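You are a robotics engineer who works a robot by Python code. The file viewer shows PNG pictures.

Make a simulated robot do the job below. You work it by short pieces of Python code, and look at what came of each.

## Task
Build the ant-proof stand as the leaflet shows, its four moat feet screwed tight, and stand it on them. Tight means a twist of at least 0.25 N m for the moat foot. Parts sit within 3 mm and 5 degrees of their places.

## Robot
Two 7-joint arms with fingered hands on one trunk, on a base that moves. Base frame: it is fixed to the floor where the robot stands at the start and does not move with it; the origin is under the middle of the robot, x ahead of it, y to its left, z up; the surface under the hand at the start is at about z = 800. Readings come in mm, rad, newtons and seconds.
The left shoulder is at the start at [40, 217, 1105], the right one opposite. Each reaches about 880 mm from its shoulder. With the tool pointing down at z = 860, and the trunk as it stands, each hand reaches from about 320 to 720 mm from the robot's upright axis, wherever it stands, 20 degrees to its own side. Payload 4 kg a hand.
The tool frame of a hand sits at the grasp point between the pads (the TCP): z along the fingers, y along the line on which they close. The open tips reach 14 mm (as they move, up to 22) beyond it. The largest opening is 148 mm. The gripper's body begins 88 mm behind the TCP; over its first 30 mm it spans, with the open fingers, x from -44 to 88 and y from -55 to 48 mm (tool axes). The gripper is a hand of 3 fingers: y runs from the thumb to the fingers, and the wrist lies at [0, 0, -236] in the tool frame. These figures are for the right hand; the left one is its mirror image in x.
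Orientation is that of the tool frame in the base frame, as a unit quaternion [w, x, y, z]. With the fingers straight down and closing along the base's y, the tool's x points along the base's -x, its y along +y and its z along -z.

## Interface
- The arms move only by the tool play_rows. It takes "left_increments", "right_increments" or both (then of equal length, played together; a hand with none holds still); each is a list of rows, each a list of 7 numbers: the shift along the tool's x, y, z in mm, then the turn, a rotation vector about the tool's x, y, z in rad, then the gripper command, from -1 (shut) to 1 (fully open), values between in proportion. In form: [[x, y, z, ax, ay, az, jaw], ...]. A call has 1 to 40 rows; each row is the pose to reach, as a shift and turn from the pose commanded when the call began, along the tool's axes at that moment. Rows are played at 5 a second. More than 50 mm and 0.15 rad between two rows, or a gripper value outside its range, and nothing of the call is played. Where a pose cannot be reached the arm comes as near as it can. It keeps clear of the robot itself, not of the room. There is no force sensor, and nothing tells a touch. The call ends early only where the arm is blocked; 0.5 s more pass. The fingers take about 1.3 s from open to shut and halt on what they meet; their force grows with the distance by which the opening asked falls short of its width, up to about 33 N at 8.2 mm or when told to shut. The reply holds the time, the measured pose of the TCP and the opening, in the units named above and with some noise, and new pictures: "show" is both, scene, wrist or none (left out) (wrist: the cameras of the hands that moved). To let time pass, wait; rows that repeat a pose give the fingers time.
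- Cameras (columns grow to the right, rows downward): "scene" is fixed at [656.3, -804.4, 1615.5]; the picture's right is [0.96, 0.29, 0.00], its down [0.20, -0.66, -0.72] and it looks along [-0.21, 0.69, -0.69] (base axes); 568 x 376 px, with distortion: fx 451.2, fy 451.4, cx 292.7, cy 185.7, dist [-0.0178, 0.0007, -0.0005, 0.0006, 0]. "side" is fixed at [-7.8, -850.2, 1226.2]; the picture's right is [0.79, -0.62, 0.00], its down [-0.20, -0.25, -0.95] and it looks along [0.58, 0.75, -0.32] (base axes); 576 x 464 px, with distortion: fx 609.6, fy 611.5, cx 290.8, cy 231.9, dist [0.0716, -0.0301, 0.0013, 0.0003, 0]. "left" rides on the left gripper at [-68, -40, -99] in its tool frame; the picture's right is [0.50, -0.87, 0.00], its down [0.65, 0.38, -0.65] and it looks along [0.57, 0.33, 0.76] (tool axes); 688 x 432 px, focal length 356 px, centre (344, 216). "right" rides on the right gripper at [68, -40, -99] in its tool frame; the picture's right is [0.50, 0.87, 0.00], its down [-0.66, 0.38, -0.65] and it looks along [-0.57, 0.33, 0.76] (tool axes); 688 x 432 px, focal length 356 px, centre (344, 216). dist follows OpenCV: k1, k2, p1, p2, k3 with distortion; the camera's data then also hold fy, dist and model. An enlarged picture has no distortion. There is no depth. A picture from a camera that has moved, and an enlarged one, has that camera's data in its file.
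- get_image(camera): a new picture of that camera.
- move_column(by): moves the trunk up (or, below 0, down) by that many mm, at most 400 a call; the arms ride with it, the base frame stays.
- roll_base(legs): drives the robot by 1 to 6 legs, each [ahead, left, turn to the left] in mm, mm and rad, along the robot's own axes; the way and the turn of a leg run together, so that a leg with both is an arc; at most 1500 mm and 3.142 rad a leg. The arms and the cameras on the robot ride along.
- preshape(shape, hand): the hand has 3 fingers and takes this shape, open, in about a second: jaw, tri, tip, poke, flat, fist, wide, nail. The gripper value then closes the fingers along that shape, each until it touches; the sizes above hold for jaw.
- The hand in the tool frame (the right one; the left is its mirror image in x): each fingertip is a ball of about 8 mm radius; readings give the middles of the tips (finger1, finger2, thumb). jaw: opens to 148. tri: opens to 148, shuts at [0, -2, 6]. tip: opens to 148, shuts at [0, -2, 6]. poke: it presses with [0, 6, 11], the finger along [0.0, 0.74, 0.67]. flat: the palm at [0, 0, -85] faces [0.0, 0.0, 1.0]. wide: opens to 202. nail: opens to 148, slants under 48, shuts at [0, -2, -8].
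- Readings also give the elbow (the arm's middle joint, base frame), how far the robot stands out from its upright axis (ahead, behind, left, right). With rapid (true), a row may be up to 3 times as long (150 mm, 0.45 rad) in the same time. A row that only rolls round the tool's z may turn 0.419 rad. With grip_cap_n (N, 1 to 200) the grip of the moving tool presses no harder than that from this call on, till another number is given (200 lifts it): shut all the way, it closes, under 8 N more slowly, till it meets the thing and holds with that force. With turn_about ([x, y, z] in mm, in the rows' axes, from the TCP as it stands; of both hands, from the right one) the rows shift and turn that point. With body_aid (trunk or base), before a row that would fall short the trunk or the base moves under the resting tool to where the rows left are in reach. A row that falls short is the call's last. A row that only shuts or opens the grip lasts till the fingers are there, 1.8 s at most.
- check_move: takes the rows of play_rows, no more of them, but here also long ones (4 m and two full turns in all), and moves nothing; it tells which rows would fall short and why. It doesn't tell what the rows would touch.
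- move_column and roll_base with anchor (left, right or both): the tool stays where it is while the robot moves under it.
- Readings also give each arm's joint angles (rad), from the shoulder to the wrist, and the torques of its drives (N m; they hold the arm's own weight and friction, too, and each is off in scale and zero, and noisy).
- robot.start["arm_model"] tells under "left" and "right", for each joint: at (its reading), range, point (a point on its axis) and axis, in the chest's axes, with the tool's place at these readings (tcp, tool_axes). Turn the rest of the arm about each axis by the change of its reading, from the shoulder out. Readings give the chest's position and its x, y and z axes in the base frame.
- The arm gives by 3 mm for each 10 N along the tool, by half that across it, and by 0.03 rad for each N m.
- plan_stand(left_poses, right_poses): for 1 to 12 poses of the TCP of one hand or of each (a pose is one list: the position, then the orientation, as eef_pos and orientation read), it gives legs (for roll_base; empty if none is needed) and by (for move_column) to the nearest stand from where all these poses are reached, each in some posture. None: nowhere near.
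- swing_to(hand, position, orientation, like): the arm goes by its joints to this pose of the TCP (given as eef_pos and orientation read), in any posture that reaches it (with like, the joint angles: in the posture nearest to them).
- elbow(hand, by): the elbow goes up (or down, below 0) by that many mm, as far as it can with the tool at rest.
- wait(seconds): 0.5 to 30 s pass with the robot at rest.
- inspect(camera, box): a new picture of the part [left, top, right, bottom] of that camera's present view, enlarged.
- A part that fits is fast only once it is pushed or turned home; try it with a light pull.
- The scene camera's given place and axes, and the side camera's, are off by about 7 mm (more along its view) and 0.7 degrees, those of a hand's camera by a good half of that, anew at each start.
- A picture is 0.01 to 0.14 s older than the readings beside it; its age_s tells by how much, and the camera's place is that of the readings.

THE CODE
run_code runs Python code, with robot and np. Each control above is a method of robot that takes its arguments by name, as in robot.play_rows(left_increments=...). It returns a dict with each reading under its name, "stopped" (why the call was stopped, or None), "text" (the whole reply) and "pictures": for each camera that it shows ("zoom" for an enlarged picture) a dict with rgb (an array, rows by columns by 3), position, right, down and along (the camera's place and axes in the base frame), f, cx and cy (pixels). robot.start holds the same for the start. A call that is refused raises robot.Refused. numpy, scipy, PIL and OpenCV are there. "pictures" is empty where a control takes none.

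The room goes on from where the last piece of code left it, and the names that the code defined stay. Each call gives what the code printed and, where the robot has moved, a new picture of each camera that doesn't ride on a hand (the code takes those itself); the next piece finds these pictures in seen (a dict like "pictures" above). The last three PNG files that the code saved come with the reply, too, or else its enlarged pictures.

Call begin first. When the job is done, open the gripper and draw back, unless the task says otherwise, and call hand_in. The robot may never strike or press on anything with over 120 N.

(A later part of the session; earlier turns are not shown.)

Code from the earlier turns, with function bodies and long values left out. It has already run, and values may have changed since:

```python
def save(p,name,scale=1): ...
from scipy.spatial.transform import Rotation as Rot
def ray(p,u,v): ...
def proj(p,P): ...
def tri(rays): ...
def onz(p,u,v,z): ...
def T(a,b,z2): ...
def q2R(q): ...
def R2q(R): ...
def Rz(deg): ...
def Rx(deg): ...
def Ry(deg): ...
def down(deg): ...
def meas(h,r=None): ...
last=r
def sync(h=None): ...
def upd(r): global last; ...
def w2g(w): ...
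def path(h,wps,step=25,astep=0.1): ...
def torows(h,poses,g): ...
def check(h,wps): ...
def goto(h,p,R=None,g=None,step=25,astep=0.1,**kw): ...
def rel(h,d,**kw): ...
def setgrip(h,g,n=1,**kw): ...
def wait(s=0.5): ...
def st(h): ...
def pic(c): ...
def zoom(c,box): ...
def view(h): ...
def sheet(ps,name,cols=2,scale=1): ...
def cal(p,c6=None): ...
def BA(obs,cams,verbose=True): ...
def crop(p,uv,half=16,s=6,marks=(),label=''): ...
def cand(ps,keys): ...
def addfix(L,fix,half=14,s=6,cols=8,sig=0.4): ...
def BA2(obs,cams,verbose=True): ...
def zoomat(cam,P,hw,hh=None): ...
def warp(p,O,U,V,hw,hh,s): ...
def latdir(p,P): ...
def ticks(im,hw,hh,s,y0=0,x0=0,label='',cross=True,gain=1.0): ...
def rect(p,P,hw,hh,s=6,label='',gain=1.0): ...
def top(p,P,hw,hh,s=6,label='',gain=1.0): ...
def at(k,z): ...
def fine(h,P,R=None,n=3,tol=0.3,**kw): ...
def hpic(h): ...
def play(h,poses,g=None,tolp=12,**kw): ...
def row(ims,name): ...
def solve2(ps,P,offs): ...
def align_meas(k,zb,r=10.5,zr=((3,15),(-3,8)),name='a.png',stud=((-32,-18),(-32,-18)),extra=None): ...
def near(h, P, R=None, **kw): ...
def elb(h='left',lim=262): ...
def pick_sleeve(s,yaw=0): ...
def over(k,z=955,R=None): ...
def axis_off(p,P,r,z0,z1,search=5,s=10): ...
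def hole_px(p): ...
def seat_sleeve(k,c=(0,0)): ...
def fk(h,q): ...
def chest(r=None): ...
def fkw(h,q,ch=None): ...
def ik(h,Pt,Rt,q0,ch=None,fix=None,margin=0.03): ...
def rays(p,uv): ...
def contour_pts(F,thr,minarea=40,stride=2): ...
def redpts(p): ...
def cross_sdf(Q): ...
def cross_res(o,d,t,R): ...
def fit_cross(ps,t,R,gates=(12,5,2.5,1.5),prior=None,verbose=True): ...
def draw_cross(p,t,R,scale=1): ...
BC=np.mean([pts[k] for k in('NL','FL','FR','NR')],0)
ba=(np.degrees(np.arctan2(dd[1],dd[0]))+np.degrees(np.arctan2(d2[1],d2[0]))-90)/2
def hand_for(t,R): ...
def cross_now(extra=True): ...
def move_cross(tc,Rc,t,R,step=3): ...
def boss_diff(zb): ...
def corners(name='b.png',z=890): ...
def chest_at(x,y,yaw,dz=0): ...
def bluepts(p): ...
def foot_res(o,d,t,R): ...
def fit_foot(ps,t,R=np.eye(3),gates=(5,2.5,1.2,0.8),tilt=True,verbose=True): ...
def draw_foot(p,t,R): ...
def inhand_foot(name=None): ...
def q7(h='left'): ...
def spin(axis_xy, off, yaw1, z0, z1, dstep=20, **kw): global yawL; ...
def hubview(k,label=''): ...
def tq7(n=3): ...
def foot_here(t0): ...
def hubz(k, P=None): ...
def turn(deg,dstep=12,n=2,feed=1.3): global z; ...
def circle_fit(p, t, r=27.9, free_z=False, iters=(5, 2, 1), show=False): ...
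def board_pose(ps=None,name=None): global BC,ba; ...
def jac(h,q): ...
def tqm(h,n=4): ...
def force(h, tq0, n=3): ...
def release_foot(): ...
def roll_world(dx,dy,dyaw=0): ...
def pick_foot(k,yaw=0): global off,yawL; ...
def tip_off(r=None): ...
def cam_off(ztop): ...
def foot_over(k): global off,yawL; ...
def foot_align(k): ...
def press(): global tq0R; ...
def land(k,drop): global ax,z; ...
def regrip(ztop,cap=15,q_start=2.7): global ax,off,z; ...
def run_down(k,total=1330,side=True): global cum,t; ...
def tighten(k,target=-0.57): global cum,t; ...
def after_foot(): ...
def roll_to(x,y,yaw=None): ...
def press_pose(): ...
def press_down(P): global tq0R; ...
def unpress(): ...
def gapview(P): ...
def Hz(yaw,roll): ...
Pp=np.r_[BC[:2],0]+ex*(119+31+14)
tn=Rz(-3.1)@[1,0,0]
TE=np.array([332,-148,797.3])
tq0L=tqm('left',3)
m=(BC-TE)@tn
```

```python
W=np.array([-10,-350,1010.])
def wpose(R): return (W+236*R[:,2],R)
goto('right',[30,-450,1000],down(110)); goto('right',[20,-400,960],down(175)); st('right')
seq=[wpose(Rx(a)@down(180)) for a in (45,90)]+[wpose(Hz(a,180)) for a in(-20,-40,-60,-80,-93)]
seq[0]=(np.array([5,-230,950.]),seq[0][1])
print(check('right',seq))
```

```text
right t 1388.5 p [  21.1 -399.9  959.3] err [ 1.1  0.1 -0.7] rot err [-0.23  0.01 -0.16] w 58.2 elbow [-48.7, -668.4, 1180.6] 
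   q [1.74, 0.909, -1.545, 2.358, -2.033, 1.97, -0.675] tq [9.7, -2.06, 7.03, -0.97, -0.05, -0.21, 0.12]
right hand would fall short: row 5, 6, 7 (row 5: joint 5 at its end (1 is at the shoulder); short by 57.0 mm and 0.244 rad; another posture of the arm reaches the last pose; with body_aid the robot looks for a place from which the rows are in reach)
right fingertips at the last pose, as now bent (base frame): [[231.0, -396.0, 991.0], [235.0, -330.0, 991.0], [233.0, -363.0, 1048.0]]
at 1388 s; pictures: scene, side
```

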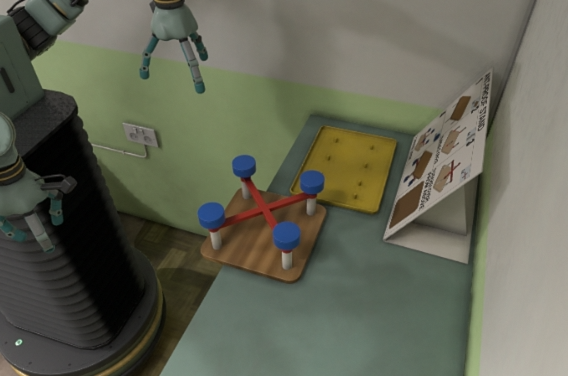

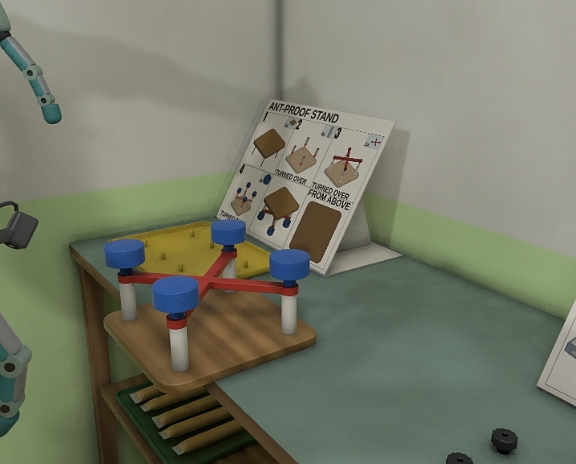

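```python
W=np.array([-10,-370,940.])
seq=[(np.array([5,-250,900.]),Rx(45)@down(180)),wpose(Rx(90)@down(180)),wpose(Rz(-20)@Rx(112)@down(180)),wpose(Rz(-45)@Rx(115)@down(180)),wpose(Rz(-70)@Rx(110)@down(180)),wpose(Hz(-93,180))]
t_=check('right',seq); print(t_)
if t_.startswith('every'):
    for P_,R_ in seq:
        goto('right',P_,R_,astep=0.07); st('right')
```

```text
every row is in reach
right fingertips at the last pose, as now bent (base frame): [[231.0, -416.0, 921.0], [235.0, -350.0, 921.0], [233.0, -383.0, 978.0]]
right t 1392.0 p [   5.1 -248.9  900.1] err [0.1 1.1 0.1] rot err [-0.23  0.3  -0.12] w 58.2 elbow [-78.8, -682.4, 1041.4] 
   q [1.105, 0.951, -1.272, 2.4, -1.955, 1.096, -0.518] tq [9.08, 4.57, 7.76, 1.22, 0.22, -0.63, 0.2]
right t 1394.9 p [  -7.8 -133.9  938.6] err [ 2.2  0.1 -1.4] rot err [-0.16 -0.   -0.  ] w 58.2 elbow [-120.7, -624.2, 904.0] 
   q [0.576, 0.73, -1.075, 2.241, -1.37, 0.447, -1.101] tq [8.78, 5.67, 6.82, 3.5, 0.31, -0.49, 0.23]
right t 1397.0 p [  66.4 -164.4 1026.4] err [ 1.56 -0.02 -2.01] rot err [-0.12  0.17  0.04] w 58.2 elbow [-168.6, -577.8, 841.4] 
   q [0.321, 0.564, -0.705, 2.244, -1.176, 0.248, -1.286] tq [7.51, 4.33, 5.68, 4.93, 0.08, -0.39, 0.14]
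right t 1399.0 p [ 142.5 -218.6 1040.2] err [1.26 0.16 0.46] rot err [0.07 0.19 0.27] w 58.2 elbow [-144.6, -599.6, 868.9] 
   q [0.422, 0.644, -0.855, 2.243, -1.033, -0.367, -1.26] tq [8.4, 6.29, 5.87, 4.84, -0.28, -0.38, 0.15]
right t 1400.9 p [ 200.9 -294.2 1020.4] err [ 2.51 -0.05 -0.32] rot err [-0.02  0.12 -0.11] w 58.2 elbow [-146.6, -602.6, 865.5] 
   q [0.417, 0.646, -0.852, 2.243, -0.705, -0.833, -1.485] tq [8.48, 4.72, 6.05, 4.77, -0.53, -0.26, 0.21]
right t 1403.0 p [ 226.7 -384.8  939.7] err [ 1.02 -2.45 -0.3 ] rot err [-0.11  0.12  0.02] w 58.2 elbow [-162.8, -587.0, 850.2] 
   q [0.347, 0.593, -0.745, 2.246, -0.248, -1.337, -1.658] tq [7.91, 5.62, 6.02, 5.31, -0.87, -0.26, 0.19]
at 1403 s; pictures: scene, side
```

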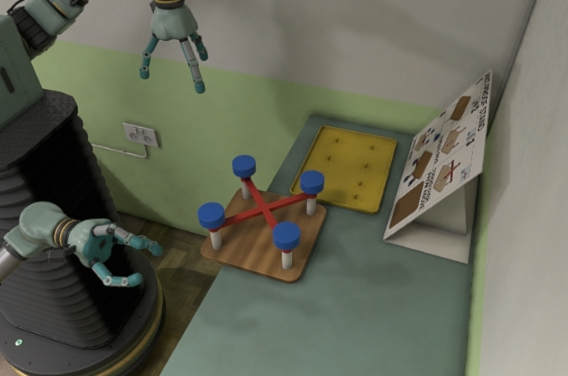

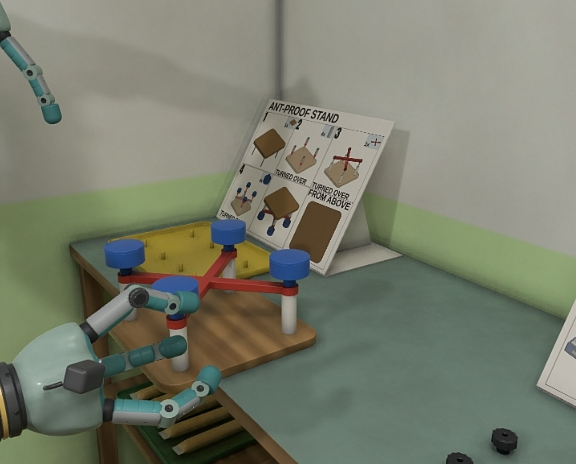

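```python
ph,Rh=meas('right'); zp=zoomat('side',ph-40*Rh[:,2],100,80)
imA=ticks(warp(zp,ph-40*Rh[:,2],Rh[:,2],-Rh[:,1],90,75,5),90,75,5,0,-40,'tool z / -y',gain=1.3)
by=ba-45; ex=Rz(by)@[1,0,0]; ey=Rz(by)@[0,1,0]; RH=Hz(by-90,180)
def gp(d,z=798.9): return np.r_[BC[:2]-ex[:2]*(119-d),z]    # d = depth of the tool point past the board's edge
print(check('right',[([190,-370,830],RH),(gp(-70,797),RH),(gp(40),RH)]))
goto('right',[190,-370,830],RH); goto('right',gp(-70,797)); near('right',gp(-35,797),step=10); st('right')
row([imA,hpic('right')],'a.png')
row([zoomat('side',gp(-20),130,90),zoomat('scene',gp(-20),130,100),zoomat('left',gp(-20),130,100)],'b.png')
```

```text
every row is in reach
right fingertips at the last pose, as now bent (base frame): [[313.0, -177.0, 779.0], [316.0, -111.0, 779.0], [314.0, -144.0, 836.0]]
right t 1410.2 p [ 233.4 -139.2  796.9] err [ 1.4 -0.3 -0.1] rot err [-0.23  0.12 -0.12] w 58.2 elbow [-90.8, -391.2, 830.9] 
   q [0.553, 0.056, -1.361, 1.475, -0.536, -1.63, -1.065] tq [9.87, -7.23, 4.4, 4.93, -1.18, -0.5, 0.21]
at 1410 s; pictures: scene, side, a.png, b.png
```

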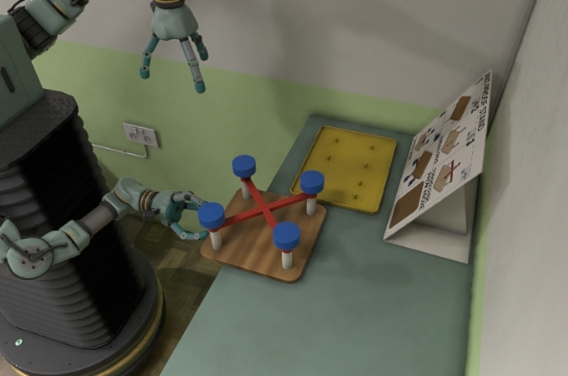

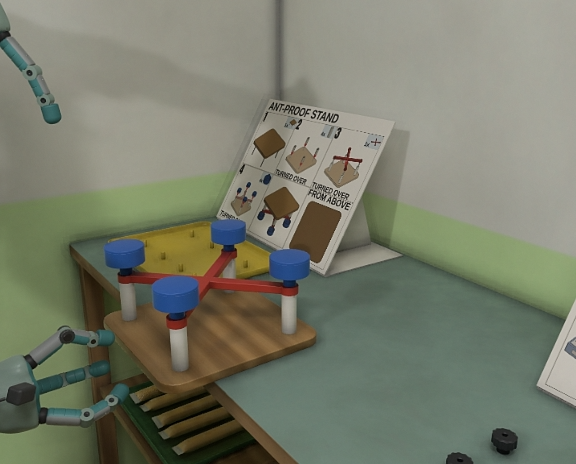

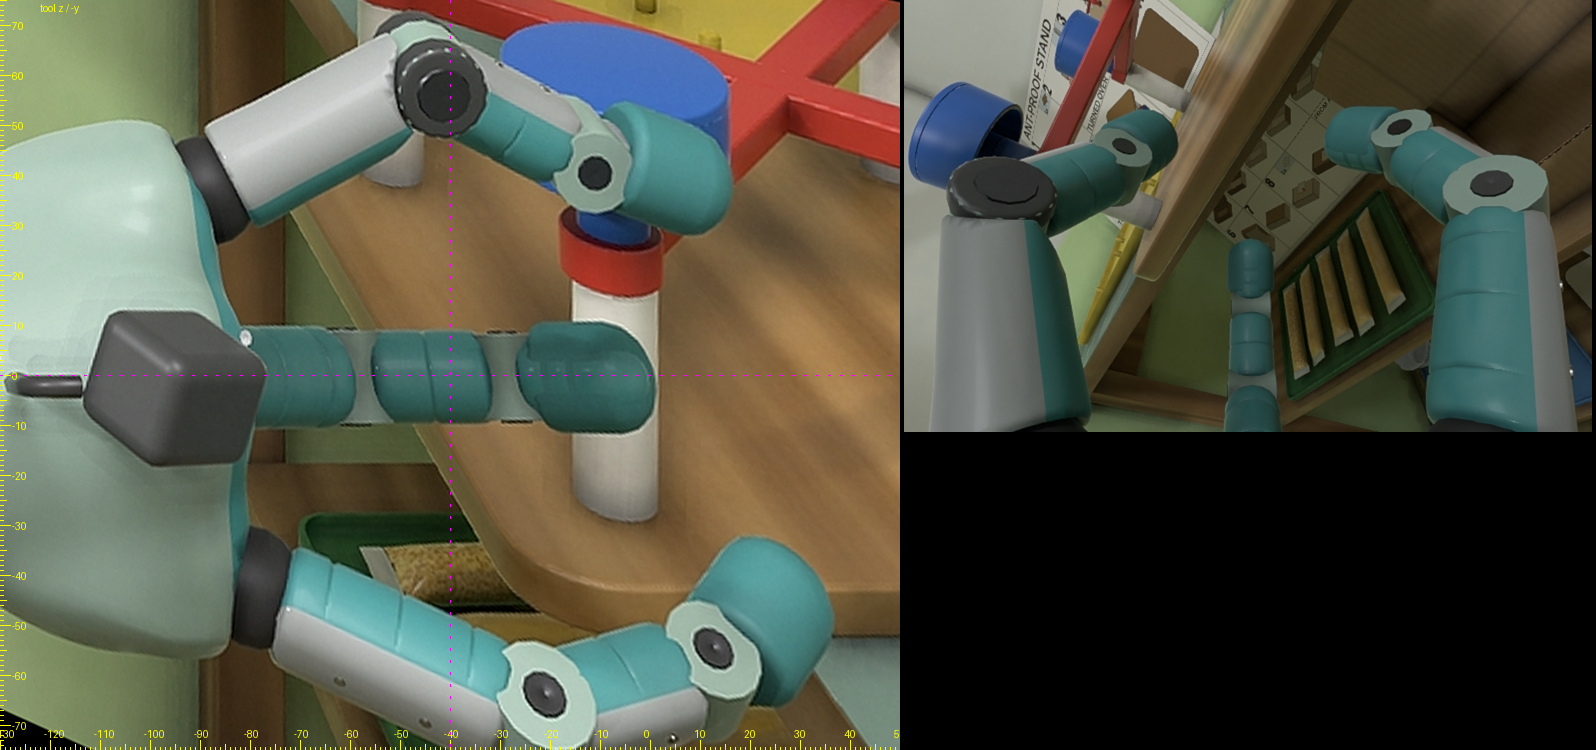

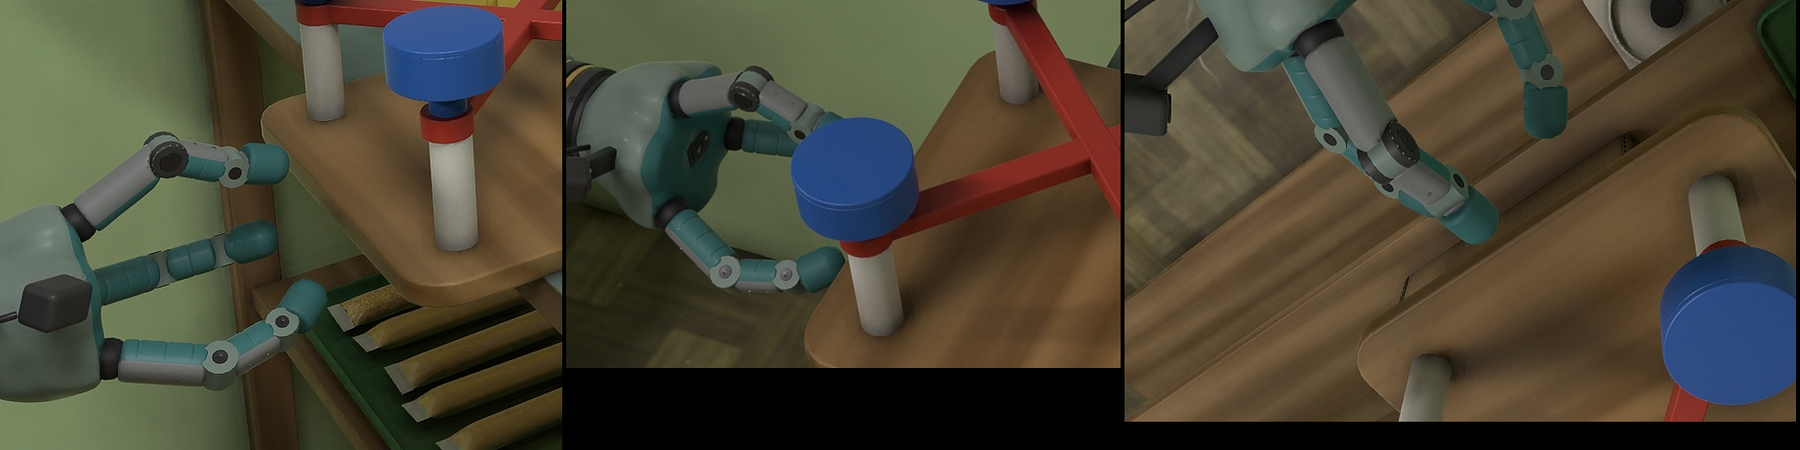

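```python
goto('right',gp(20,797),step=6); near('right',gp(39,798.5),step=4); st('right'); tq0R=tqm('right',4)
a=zoomat('side',gp(30,820),130,90)
setgrip('right',w2g(34),n=2); print(force('right',tq0R,2),last['right_fingertips'])
setgrip('right',-1,n=3,grip_cap_n=8); print(force('right',tq0R,3),last['right_gripper_width'],last['right_fingertips']); st('right')
setgrip('right',-1,n=3,grip_cap_n=15); print(force('right',tq0R,3),last['right_gripper_width'],last['right_fingertips']); st('right')
row([a,zoomat('side',gp(30,820),130,90),hpic('right')],'a.png')
def stand_pose(t0,R0_,ps=None,name=None):
    ps=ps or [zoomat('side',t0,140,90),zoomat('scene',t0,150,140),hpic('left')]
    t,R=fit_cross(ps,t0,R0_,gates=(14,8,5,2.5,1.5))
    if name: row([draw_cross(p,t,R) for p in ps],name)
    return t,R
tc,Rc=stand_pose(np.r_[BC[:2],883.4],Rz(ba),name='b.png')
```

```text
right t 1414.7 p [ 304.9 -142.6  799.2] err [-1.    0.15  0.7 ] rot err [-0.23  0.12 -0.12] w 58.2 elbow [-53.1, -378.5, 862.7] 
   q [0.691, 0.017, -1.358, 1.25, -0.504, -1.482, -1.007] tq [10.57, -5.27, 5.75, 4.28, -0.97, -0.62, 0.22]
[-0.64  0.06  0.11] [[21.0, 12.8, 6.0], [-21.1, 11.8, 5.6], [0.1, -25.1, 5.8]]
[-2.03  0.75  2.08] 13.9 [[6.5, 4.9, 5.9], [-7.4, 4.5, 5.0], [-0.3, -21.1, 5.9]]
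right t 1422.5 p [ 305.9 -143.9  797.9] err [-0.   -1.15 -0.6 ] rot err [-0.11  0.23 -0.12] w 13.9 elbow [-53.1, -378.5, 862.7] 
   q [0.691, 0.017, -1.358, 1.25, -0.504, -1.48, -1.007] tq [11.8, -7.27, 5.61, 5.11, -1.61, -0.61, 0.25]
[-3.19  0.57  3.13] 14.6 [[4.8, 4.3, 4.4], [-7.4, 4.5, 5.0], [-0.1, -20.5, 5.1]]
right t 1424.6 p [ 306.2 -143.9  797.9] err [ 0.3  -1.15 -0.6 ] rot err [-0.11  0.23 -0.12] w 14.6 elbow [-53.1, -378.5, 862.7] 
   q [0.691, 0.017, -1.358, 1.248, -0.504, -1.48, -1.005] tq [12.15, -6.99, 4.96, 5.24, -1.77, -0.77, 0.13]
cross centre [ 385.71 -147.03  883.54] rpy [ 0.04  0.07 42.08] n [522, 504, 177] rms [0.52, 0.58, 0.82] bias [0.18 0.56 0.15]
at 1425 s; pictures: scene, side, a.png, b.png
```

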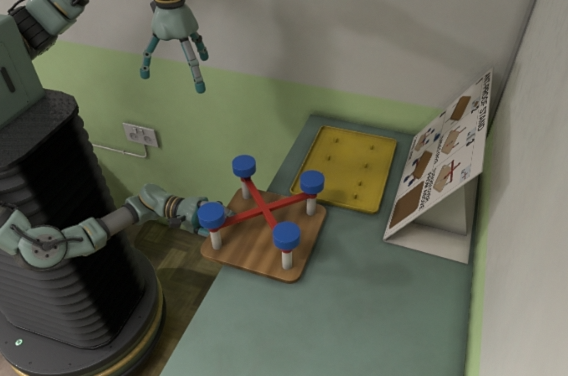

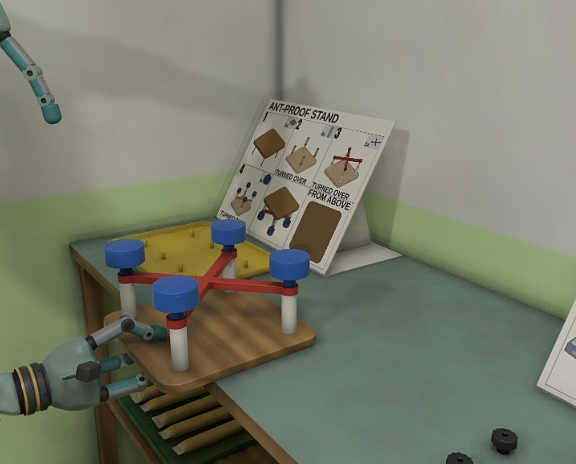

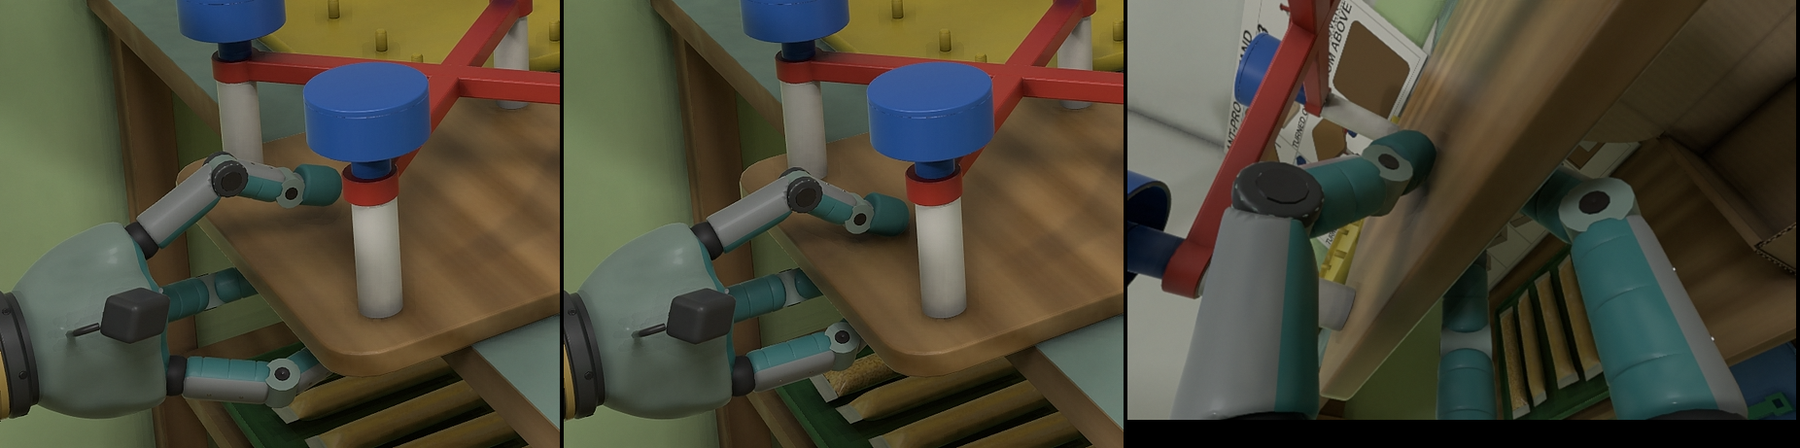

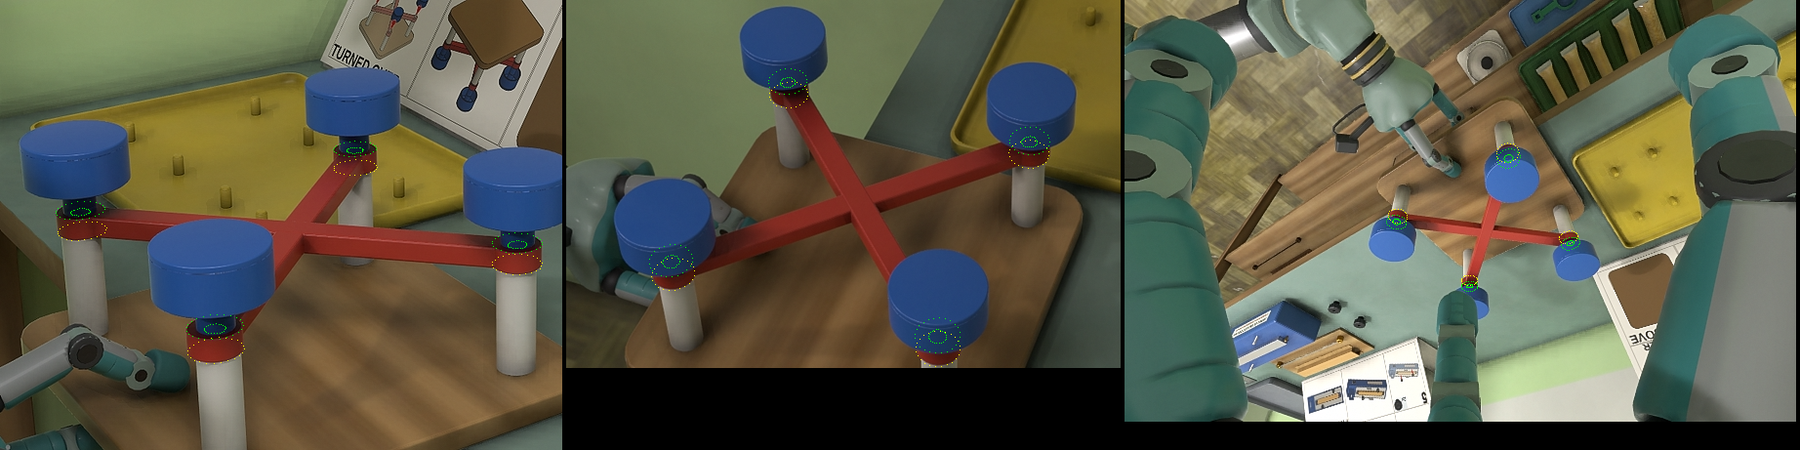

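```python
rel('right',-20*ex,step=2); print(force('right',tq0R,2),last['right_fingertips'])
tc,Rc=stand_pose(tc-20*ex,Rc); m=(tc-TE)@tn; print('margin',m)
rel('right',-(m-13.5)*ex,step=2); print(force('right',tq0R,2),last['right_fingertips'])
tc,Rc=stand_pose(tc-(m-13.5)*ex,Rc); m=(tc-TE)@tn; print('margin',m); st('right')
p=zoomat('side',[325,-265,800],60,40); q=zoomat('scene',[325,-265,800],60,50)
row([top(p,[325,-280,797.3],40,40,6,gain=1.3),top(q,[325,-280,797.3],40,40,6,gain=1.3),hpic('right')],'a.png')
print(TE+(-280+148)/np.cos(np.radians(3.1))*(Rz(-3.1)@[0,1,0]))
```

```text
[-4.53  0.35  1.76] [[4.9, 3.4, 5.6], [-6.9, 2.5, 5.0], [-0.1, -22.0, 5.8]]
cross centre [ 367.27 -146.19  883.58] rpy [ 0.04  0.08 42.01] n [520, 494, 180] rms [0.51, 0.62, 0.79] bias [0.17 0.5  0.15]
margin 35.11979510721529
[-4.98  0.09  3.21] [[4.9, 3.4, 5.6], [-6.9, 2.5, 5.0], [-0.1, -22.0, 5.8]]
cross centre [ 346.37 -145.01  883.56] rpy [ 0.03  0.1  42.02] n [524, 487, 200] rms [0.54, 0.62, 0.76] bias [0.14 0.5  0.26]
margin 14.185025071561661
right t 1431.6 p [ 265.3 -141.   799. ] err [ 0.96 -0.41  0.5 ] rot err [-0.11  0.23 -0.12] w 13.7 elbow [-75.6, -388.4, 846.6] 
   q [0.613, 0.042, -1.353, 1.386, -0.52, -1.566, -1.047] tq [11.1, -7.34, 5.38, 5.67, -1.84, -0.8, 0.18]
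[ 324.85 -280.    797.3 ]
at 1432 s; pictures: scene, side, a.png
```

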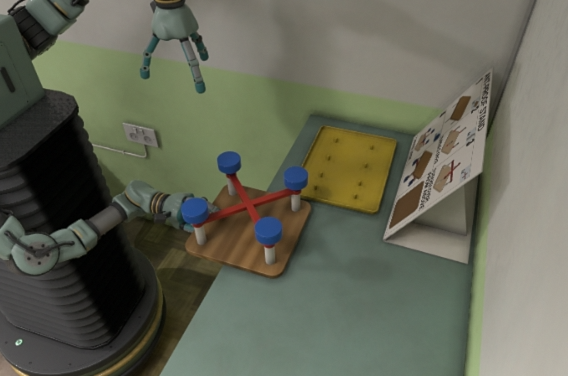

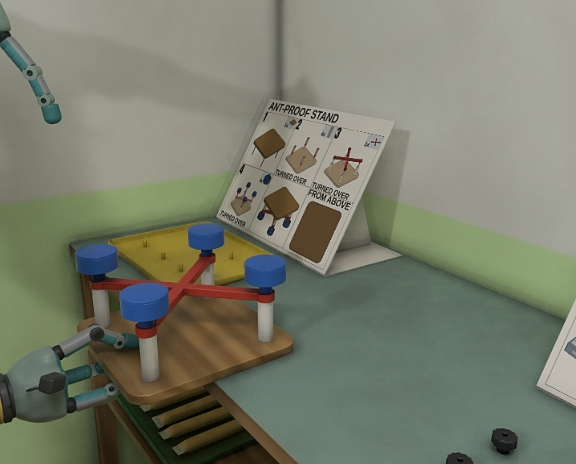

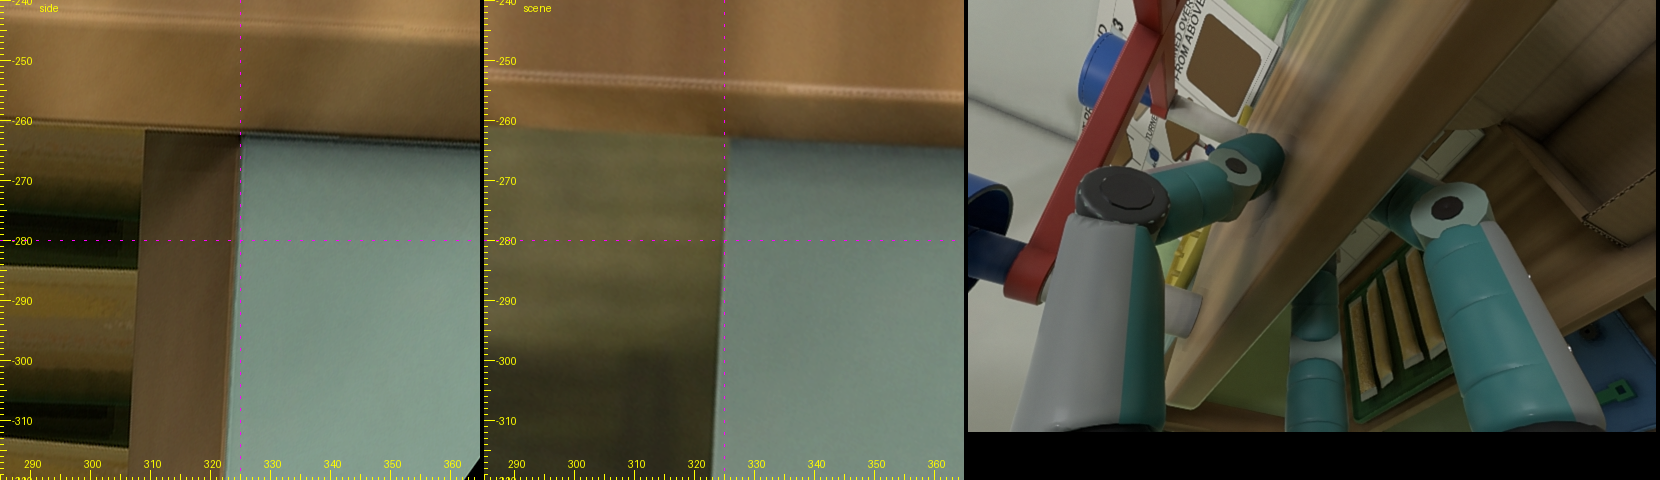

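```python
BC=np.r_[tc[:2],897.8]
setgrip('right',w2g(36),n=2); print(last['right_fingertips'])
tc,Rc=stand_pose(tc,Rc); BC=np.r_[tc[:2],897.8]
sync('right'); goto('right',gp(60,798),RH,step=3); tq0R=tqm('right',3)
for d_ in (72,78,82):
    goto('right',gp(d_,798),step=2); F=force('right',tq0R,2); ph=meas('right')[0]
    t_,R_=stand_pose(tc,Rc); print(d_,'depth',119-(t_-ph)@ex,'tip to table',(TE-ph)@tn-19,F)
row([zoomat('side',gp(20,820),90,60),zoomat('scene',gp(20,820),90,70),zoomat('left',gp(20,820),90,70)],'a.png')
```

```text
[[22.9, 12.8, 4.6], [-23.5, 12.7, 5.4], [-0.4, -25.8, 6.2]]
cross centre [ 346.41 -144.97  883.48] rpy [ 0.04  0.1  42.04] n [528, 494, 198] rms [0.54, 0.63, 0.77] bias [0.13 0.49 0.32]
cross centre [ 346.38 -145.    883.5 ] rpy [ 0.02  0.08 42.01] n [523, 493, 195] rms [0.54, 0.6, 0.79] bias [0.12 0.46 0.25]
72 depth 72.774581589084 tip to table 13.029268062595897 [0.05 0.1  0.12]
cross centre [ 346.37 -145.02  883.51] rpy [ 0.02  0.09 42.02] n [522, 493, 196] rms [0.54, 0.61, 0.78] bias [0.12 0.47 0.27]
78 depth 76.33087029629871 tip to table 9.477799099809332 [ 0.05 -0.07  0.09]
cross centre [ 346.37 -145.01  883.51] rpy [ 0.03  0.09 42.02] n [524, 492, 197] rms [0.54, 0.61, 0.79] bias [0.13 0.48 0.23]
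82 depth 80.71689434855884 tip to table 5.09756531663097 [-0.12 -0.15 -0.08]
at 1443 s; pictures: scene, side, a.png
```

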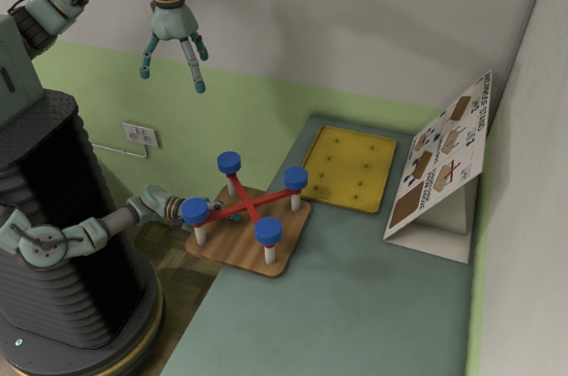

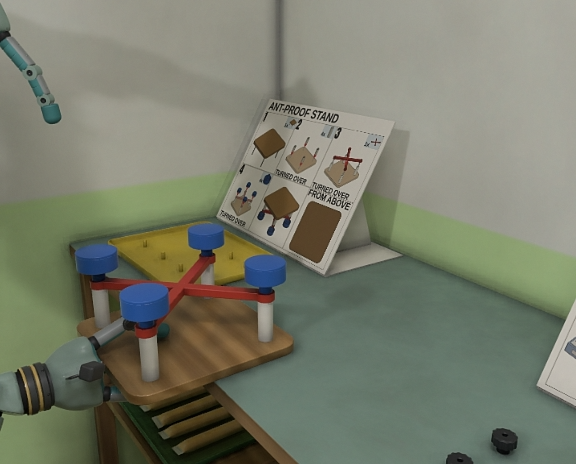

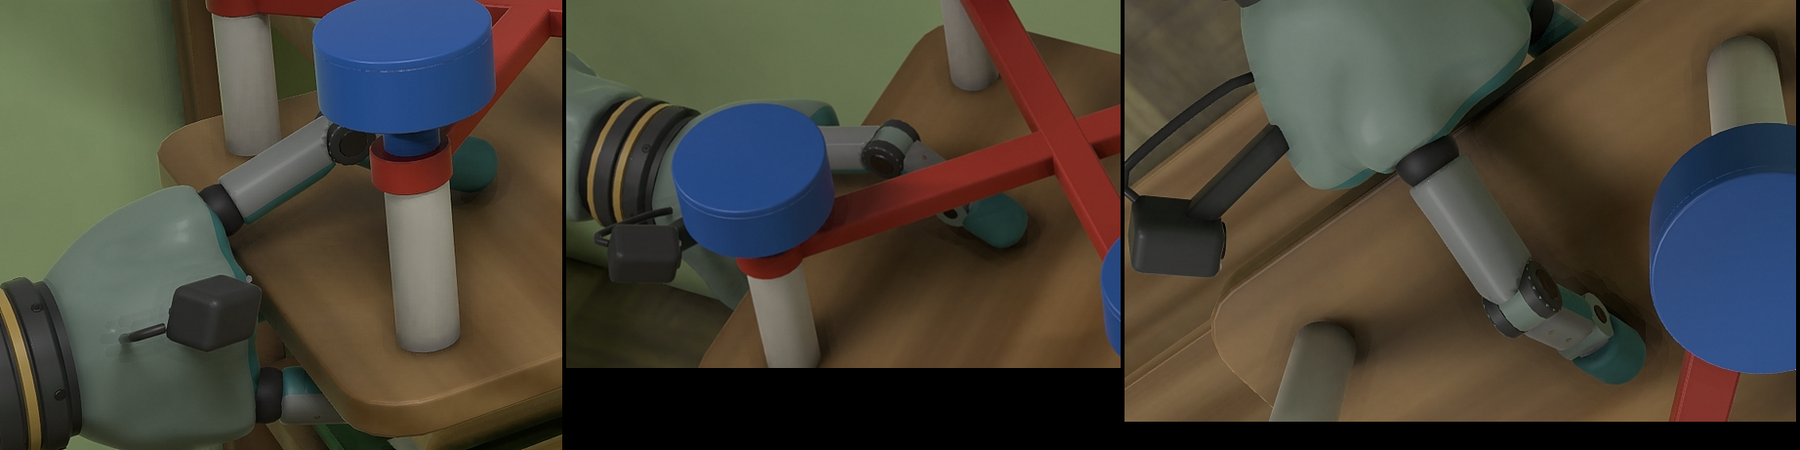

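```python
goto('right',gp(84,798),step=1); print(force('right',tq0R,2),119-(tc-meas('right')[0])@ex)
for cap in (8,16,24,33):
    setgrip('right',-1,n=3,grip_cap_n=cap); print(cap,force('right',tq0R,2),last['right_gripper_width'],last['right_fingertips'],meas('right')[0])
tc,Rc=stand_pose(tc,Rc)
def rel_stand():
    ph,Rh=meas('right'); o=Rh.T@(tc-ph); Q=Rh.T@Rc
    print('   cross in right hand',o,'turn since grip (deg, tool axes)',np.degrees(Rot.from_matrix(Q@inhR[1].T).as_rotvec()) if 'inhR' in globals() else '')
    return o,Q
inhR=rel_stand()
for dz in (5,7):
    rel('right',[0,0,dz],step=1); print(force('right',tq0R,3),last['right_fingertips'],meas('right')[0]); tc,Rc=stand_pose(tc+[0,0,dz*0.5],Rc); rel_stand()
row([zoomat('side',tc-[0,0,40],170,100),hpic('right')],'a.png')
```

```text
[ 0.88 -0.12  0.12] 84.34337085730888
8 [ 0.68 -1.52 -1.51] 13.3 [[6.6, 2.7, 4.8], [-4.7, 2.9, 5.7], [-0.1, -23.0, 6.2]] [ 312.1 -143.2  796.5]
16 [-0.87 -1.78 -2.07] 13.2 [[6.6, 2.7, 4.8], [-4.7, 2.9, 5.7], [-0.1, -23.0, 6.2]] [ 312.3 -143.3  796.7]
24 [-0.53 -1.85 -2.58] 13.4 [[6.6, 2.7, 4.8], [-3.9, 3.4, 5.4], [-0.6, -21.1, 5.1]] [ 312.8 -143.   797.2]
33 [-0.93 -1.69 -2.49] 13.3 [[4.7, 3.0, 5.4], [-3.9, 3.4, 5.4], [-0.6, -21.1, 5.1]] [ 312.9 -143.1  797.2]
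cross centre [ 346.24 -145.05  883.55] rpy [ 0.03  0.1  42.03] n [525, 490, 202] rms [0.53, 0.61, 0.78] bias [0.13 0.51 0.34]
   cross in right hand [  0.5  -86.41  33.23] turn since grip (deg, tool axes) 
[-0.55  1.83  9.59] [[5.3, 3.8, 4.5], [-3.6, 4.3, 4.2], [0.0, -20.3, 4.9]] [ 312.  -145.1  800.5]
cross centre [ 346.48 -146.38  884.72] rpy [ 0.41  0.49 42.27] n [515, 494, 194] rms [0.56, 0.61, 0.8] bias [0.15 0.49 0.24]
   cross in right hand [ -0.63 -84.33  34.24] turn since grip (deg, tool axes) [-0.48 -0.19 -0.29]
[-0.71  1.47 11.03] [[5.3, 3.8, 4.5], [-3.6, 4.3, 4.2], [0.0, -20.3, 4.9]] [ 312.1 -145.2  808.8]
cross centre [ 349.5  -144.58  892.1 ] rpy [ 1.14  2.41 42.52] n [454, 501, 210] rms [0.5, 0.53, 0.71] bias [0.16 0.53 0.36]
   cross in right hand [ -2.85 -83.33  37.22] turn since grip (deg, tool axes) [-2.46 -0.41 -1.27]
at 1460 s; pictures: scene, side, a.png
```

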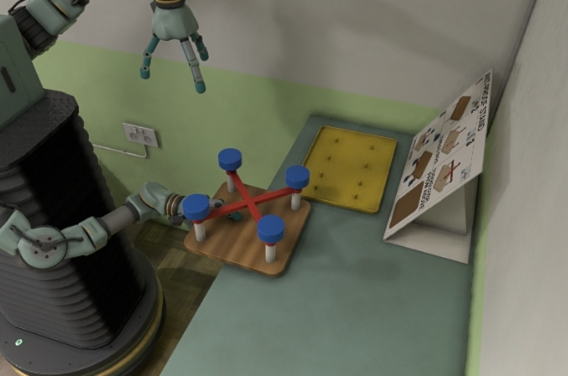

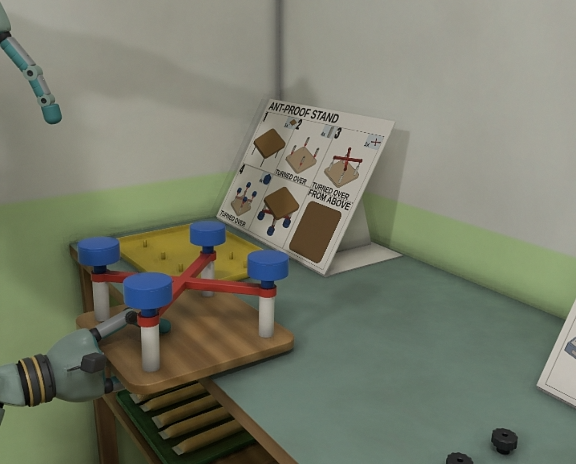

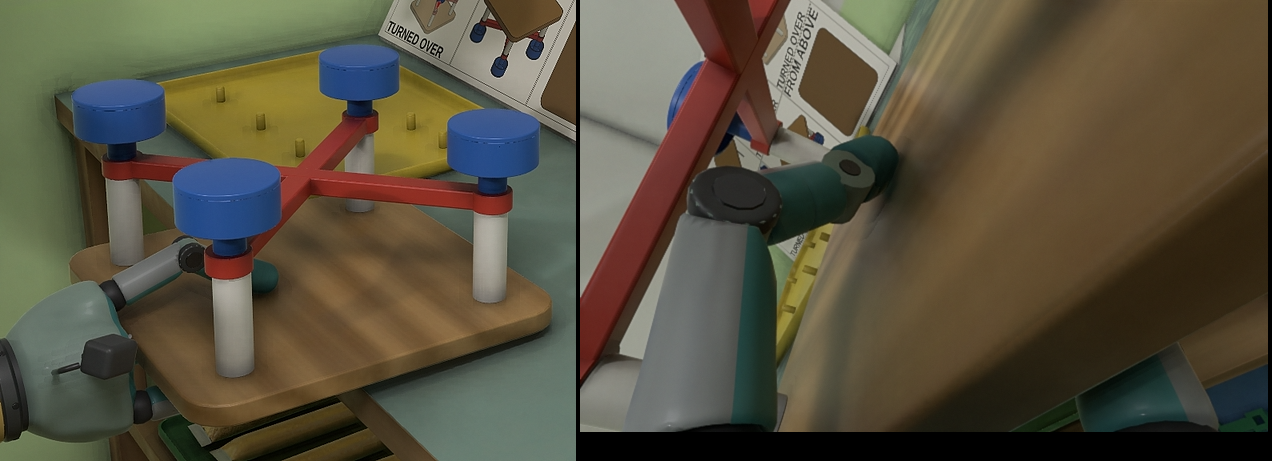

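```python
rel('right',[0,0,20],step=3); tc,Rc=stand_pose(tc+[0,0,19],Rc); rel_stand()
for i in range(2):
    wait(5); tc,Rc=stand_pose(tc,Rc); rel_stand()
print(last['right_fingertips'],force('right',tq0R,2)); st('right')
C=np.array([440,-160,1000.])
print(check('right',[([420,-160,870],RH),([420,-160,1000],RH)]+[([420,-160,1000],Hz(by-90,a)) for a in(120,60,0)]+[([445,-160,915],Hz(by-90,0)),([325,-154,915],Hz(by-90,0))]))
```

```text
cross centre [ 349.56 -143.95  912.57] rpy [ 1.11  2.57 42.55] n [436, 497, 210] rms [0.42, 0.55, 0.71] bias [0.13 0.54 0.26]
   cross in right hand [ -3.51 -82.4   37.85] turn since grip (deg, tool axes) [-2.55 -0.44 -1.4 ]
cross centre [ 349.25 -143.99  912.31] rpy [ 1.15  2.59 42.54] n [435, 489, 204] rms [0.4, 0.54, 0.65] bias [0.15 0.55 0.21]
   cross in right hand [ -3.46 -82.64  37.74] turn since grip (deg, tool axes) [-2.59 -0.42 -1.38]
cross centre [ 349.24 -144.03  912.33] rpy [ 1.15  2.61 42.55] n [439, 493, 208] rms [0.41, 0.55, 0.67] bias [0.15 0.55 0.23]
   cross in right hand [ -3.43 -82.66  37.74] turn since grip (deg, tool axes) [-2.61 -0.44 -1.4 ]
[[5.3, 3.8, 4.5], [-3.6, 4.3, 4.2], [0.0, -20.3, 4.9]] [-0.16  1.29 11.35]
right t 1472.5 p [ 311.3 -145.2  829.7] err [-0.15 -2.05 -0.3 ] rot err [ 0.17  0.05 -0.06] w 13.4 elbow [-43.1, -383.5, 868.3] 
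   q [0.721, 0.037, -1.332, 1.342, -0.443, -1.506, -1.08] tq [15.48, -7.83, 7.25, 7.32, -3.82, -1.18, 0.21]
every row is in reach
right fingertips at the last pose, as now bent (base frame): [[330.0, -150.0, 919.0], [329.0, -159.0, 919.0], [329.0, -155.0, 895.0]]
at 1472 s; pictures: scene, side, 1973_zoom.png, 1976_zoom.png, 1977_zoom.png
```

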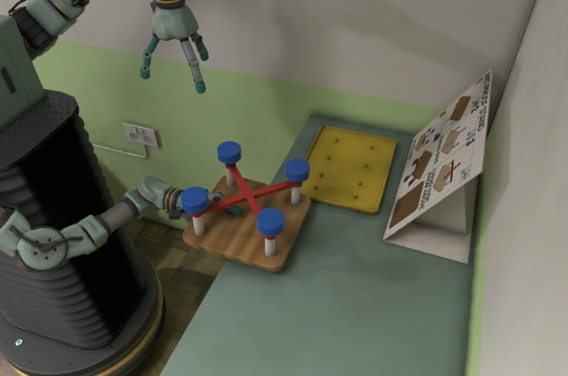

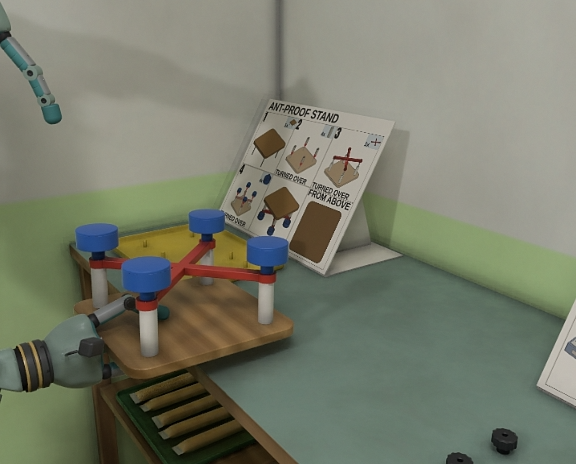

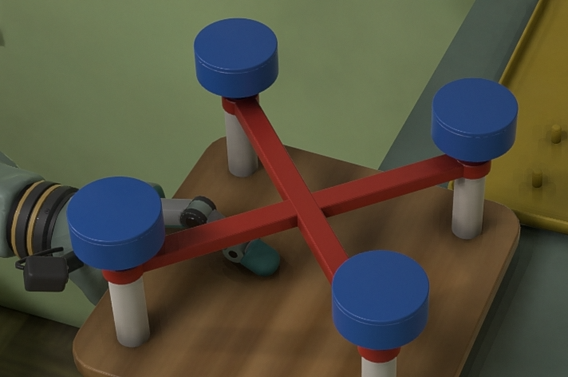

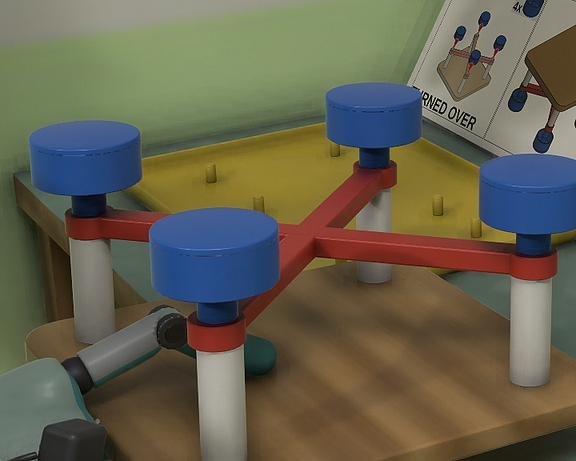

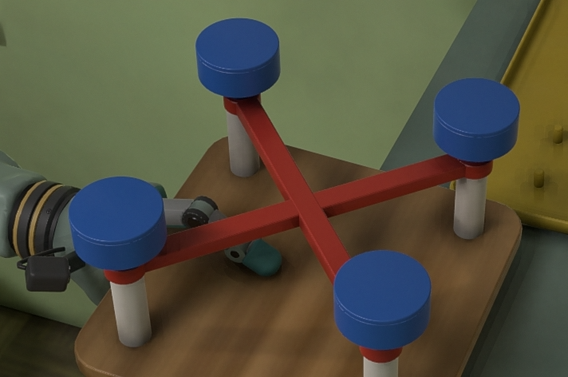

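```python
def axz(th):
    a=np.radians(th); return 797+max(119*np.sin(a)+5,113*np.sin(a)-129*np.cos(a))+38
def roll_to_deg(th0,th1,x=425,y=-195):
    n=int(abs(th1-th0)/3); poses=[(np.array([x,y,max(axz(t_),850)]),Hz(by-90,180-t_)) for t_ in np.linspace(th0,th1,n+1)[1:]]
    play('right',poses); wait(0.5)
def check_stand(name='a.png'):
    global tc,Rc,cur
    ph,Rh=meas('right'); tc,Rc=stand_pose(ph+Rh@cur[0],Rh@cur[1],name=name); cur=rel_stand(); print(last['right_fingertips'],last['right_gripper_width'])
cur=rel_stand()
goto('right',[350,-160,850],RH,step=6); goto('right',[425,-195,850],RH,step=8); st('right')
roll_to_deg(0,30); check_stand('b.png')
roll_to_deg(30,60); check_stand(); st('right')
```

```text
cross in right hand [ -3.43 -82.66  37.74] turn since grip (deg, tool axes) [-2.61 -0.44 -1.4 ]
right t 1477.8 p [ 424.1 -194.7  848.1] err [-0.9  0.3 -1.9] rot err [ 0.17  0.05 -0.06] w 13.4 elbow [4.1, -387.4, 923.5] 
   q [0.925, 0.044, -1.332, 1.002, -0.452, -1.18, -1.019] tq [18.92, -5.26, 8.16, 5.34, -3.27, -1.19, 0.24]
cross centre [ 463.13 -245.4   964.08] rpy [ 30.98 -17.27  34.32] n [499, 274, 36] rms [0.69, 0.44, 1.32] bias [ 0.85  0.76 -4.63]
   cross in right hand [  9.28 -81.07  40.08] turn since grip (deg, tool axes) [-6.72  4.61  3.74]
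[[4.8, 4.0, 5.8], [-3.6, 4.3, 4.2], [0.0, -20.3, 4.9]] 13.4
cross centre [ 458.62 -278.95  969.67] rpy [ 64.84 -33.91  14.31] n [541, 479, 65] rms [0.37, 0.36, 0.94] bias [ 0.62  0.89 -2.66]
   cross in right hand [ 17.88 -83.43  37.32] turn since grip (deg, tool axes) [-3.01  7.27  8.91]
[[4.7, 5.7, 4.4], [-4.8, 3.1, 5.3], [0.0, -20.3, 4.9]] 13.4
right t 1483.8 p [ 425.5 -195.9  943.6] err [ 0.5  -0.9   0.54] rot err [0.06 0.13 0.  ] w 13.4 elbow [-0.8, -387.5, 910.7] 
   q [0.859, 0.037, -0.956, 1.274, -0.417, -1.14, -0.463] tq [18.03, -5.8, 7.27, 7.92, -3.48, -0.44, 0.04]
at 1484 s; pictures: scene, side, b.png, a.png
```

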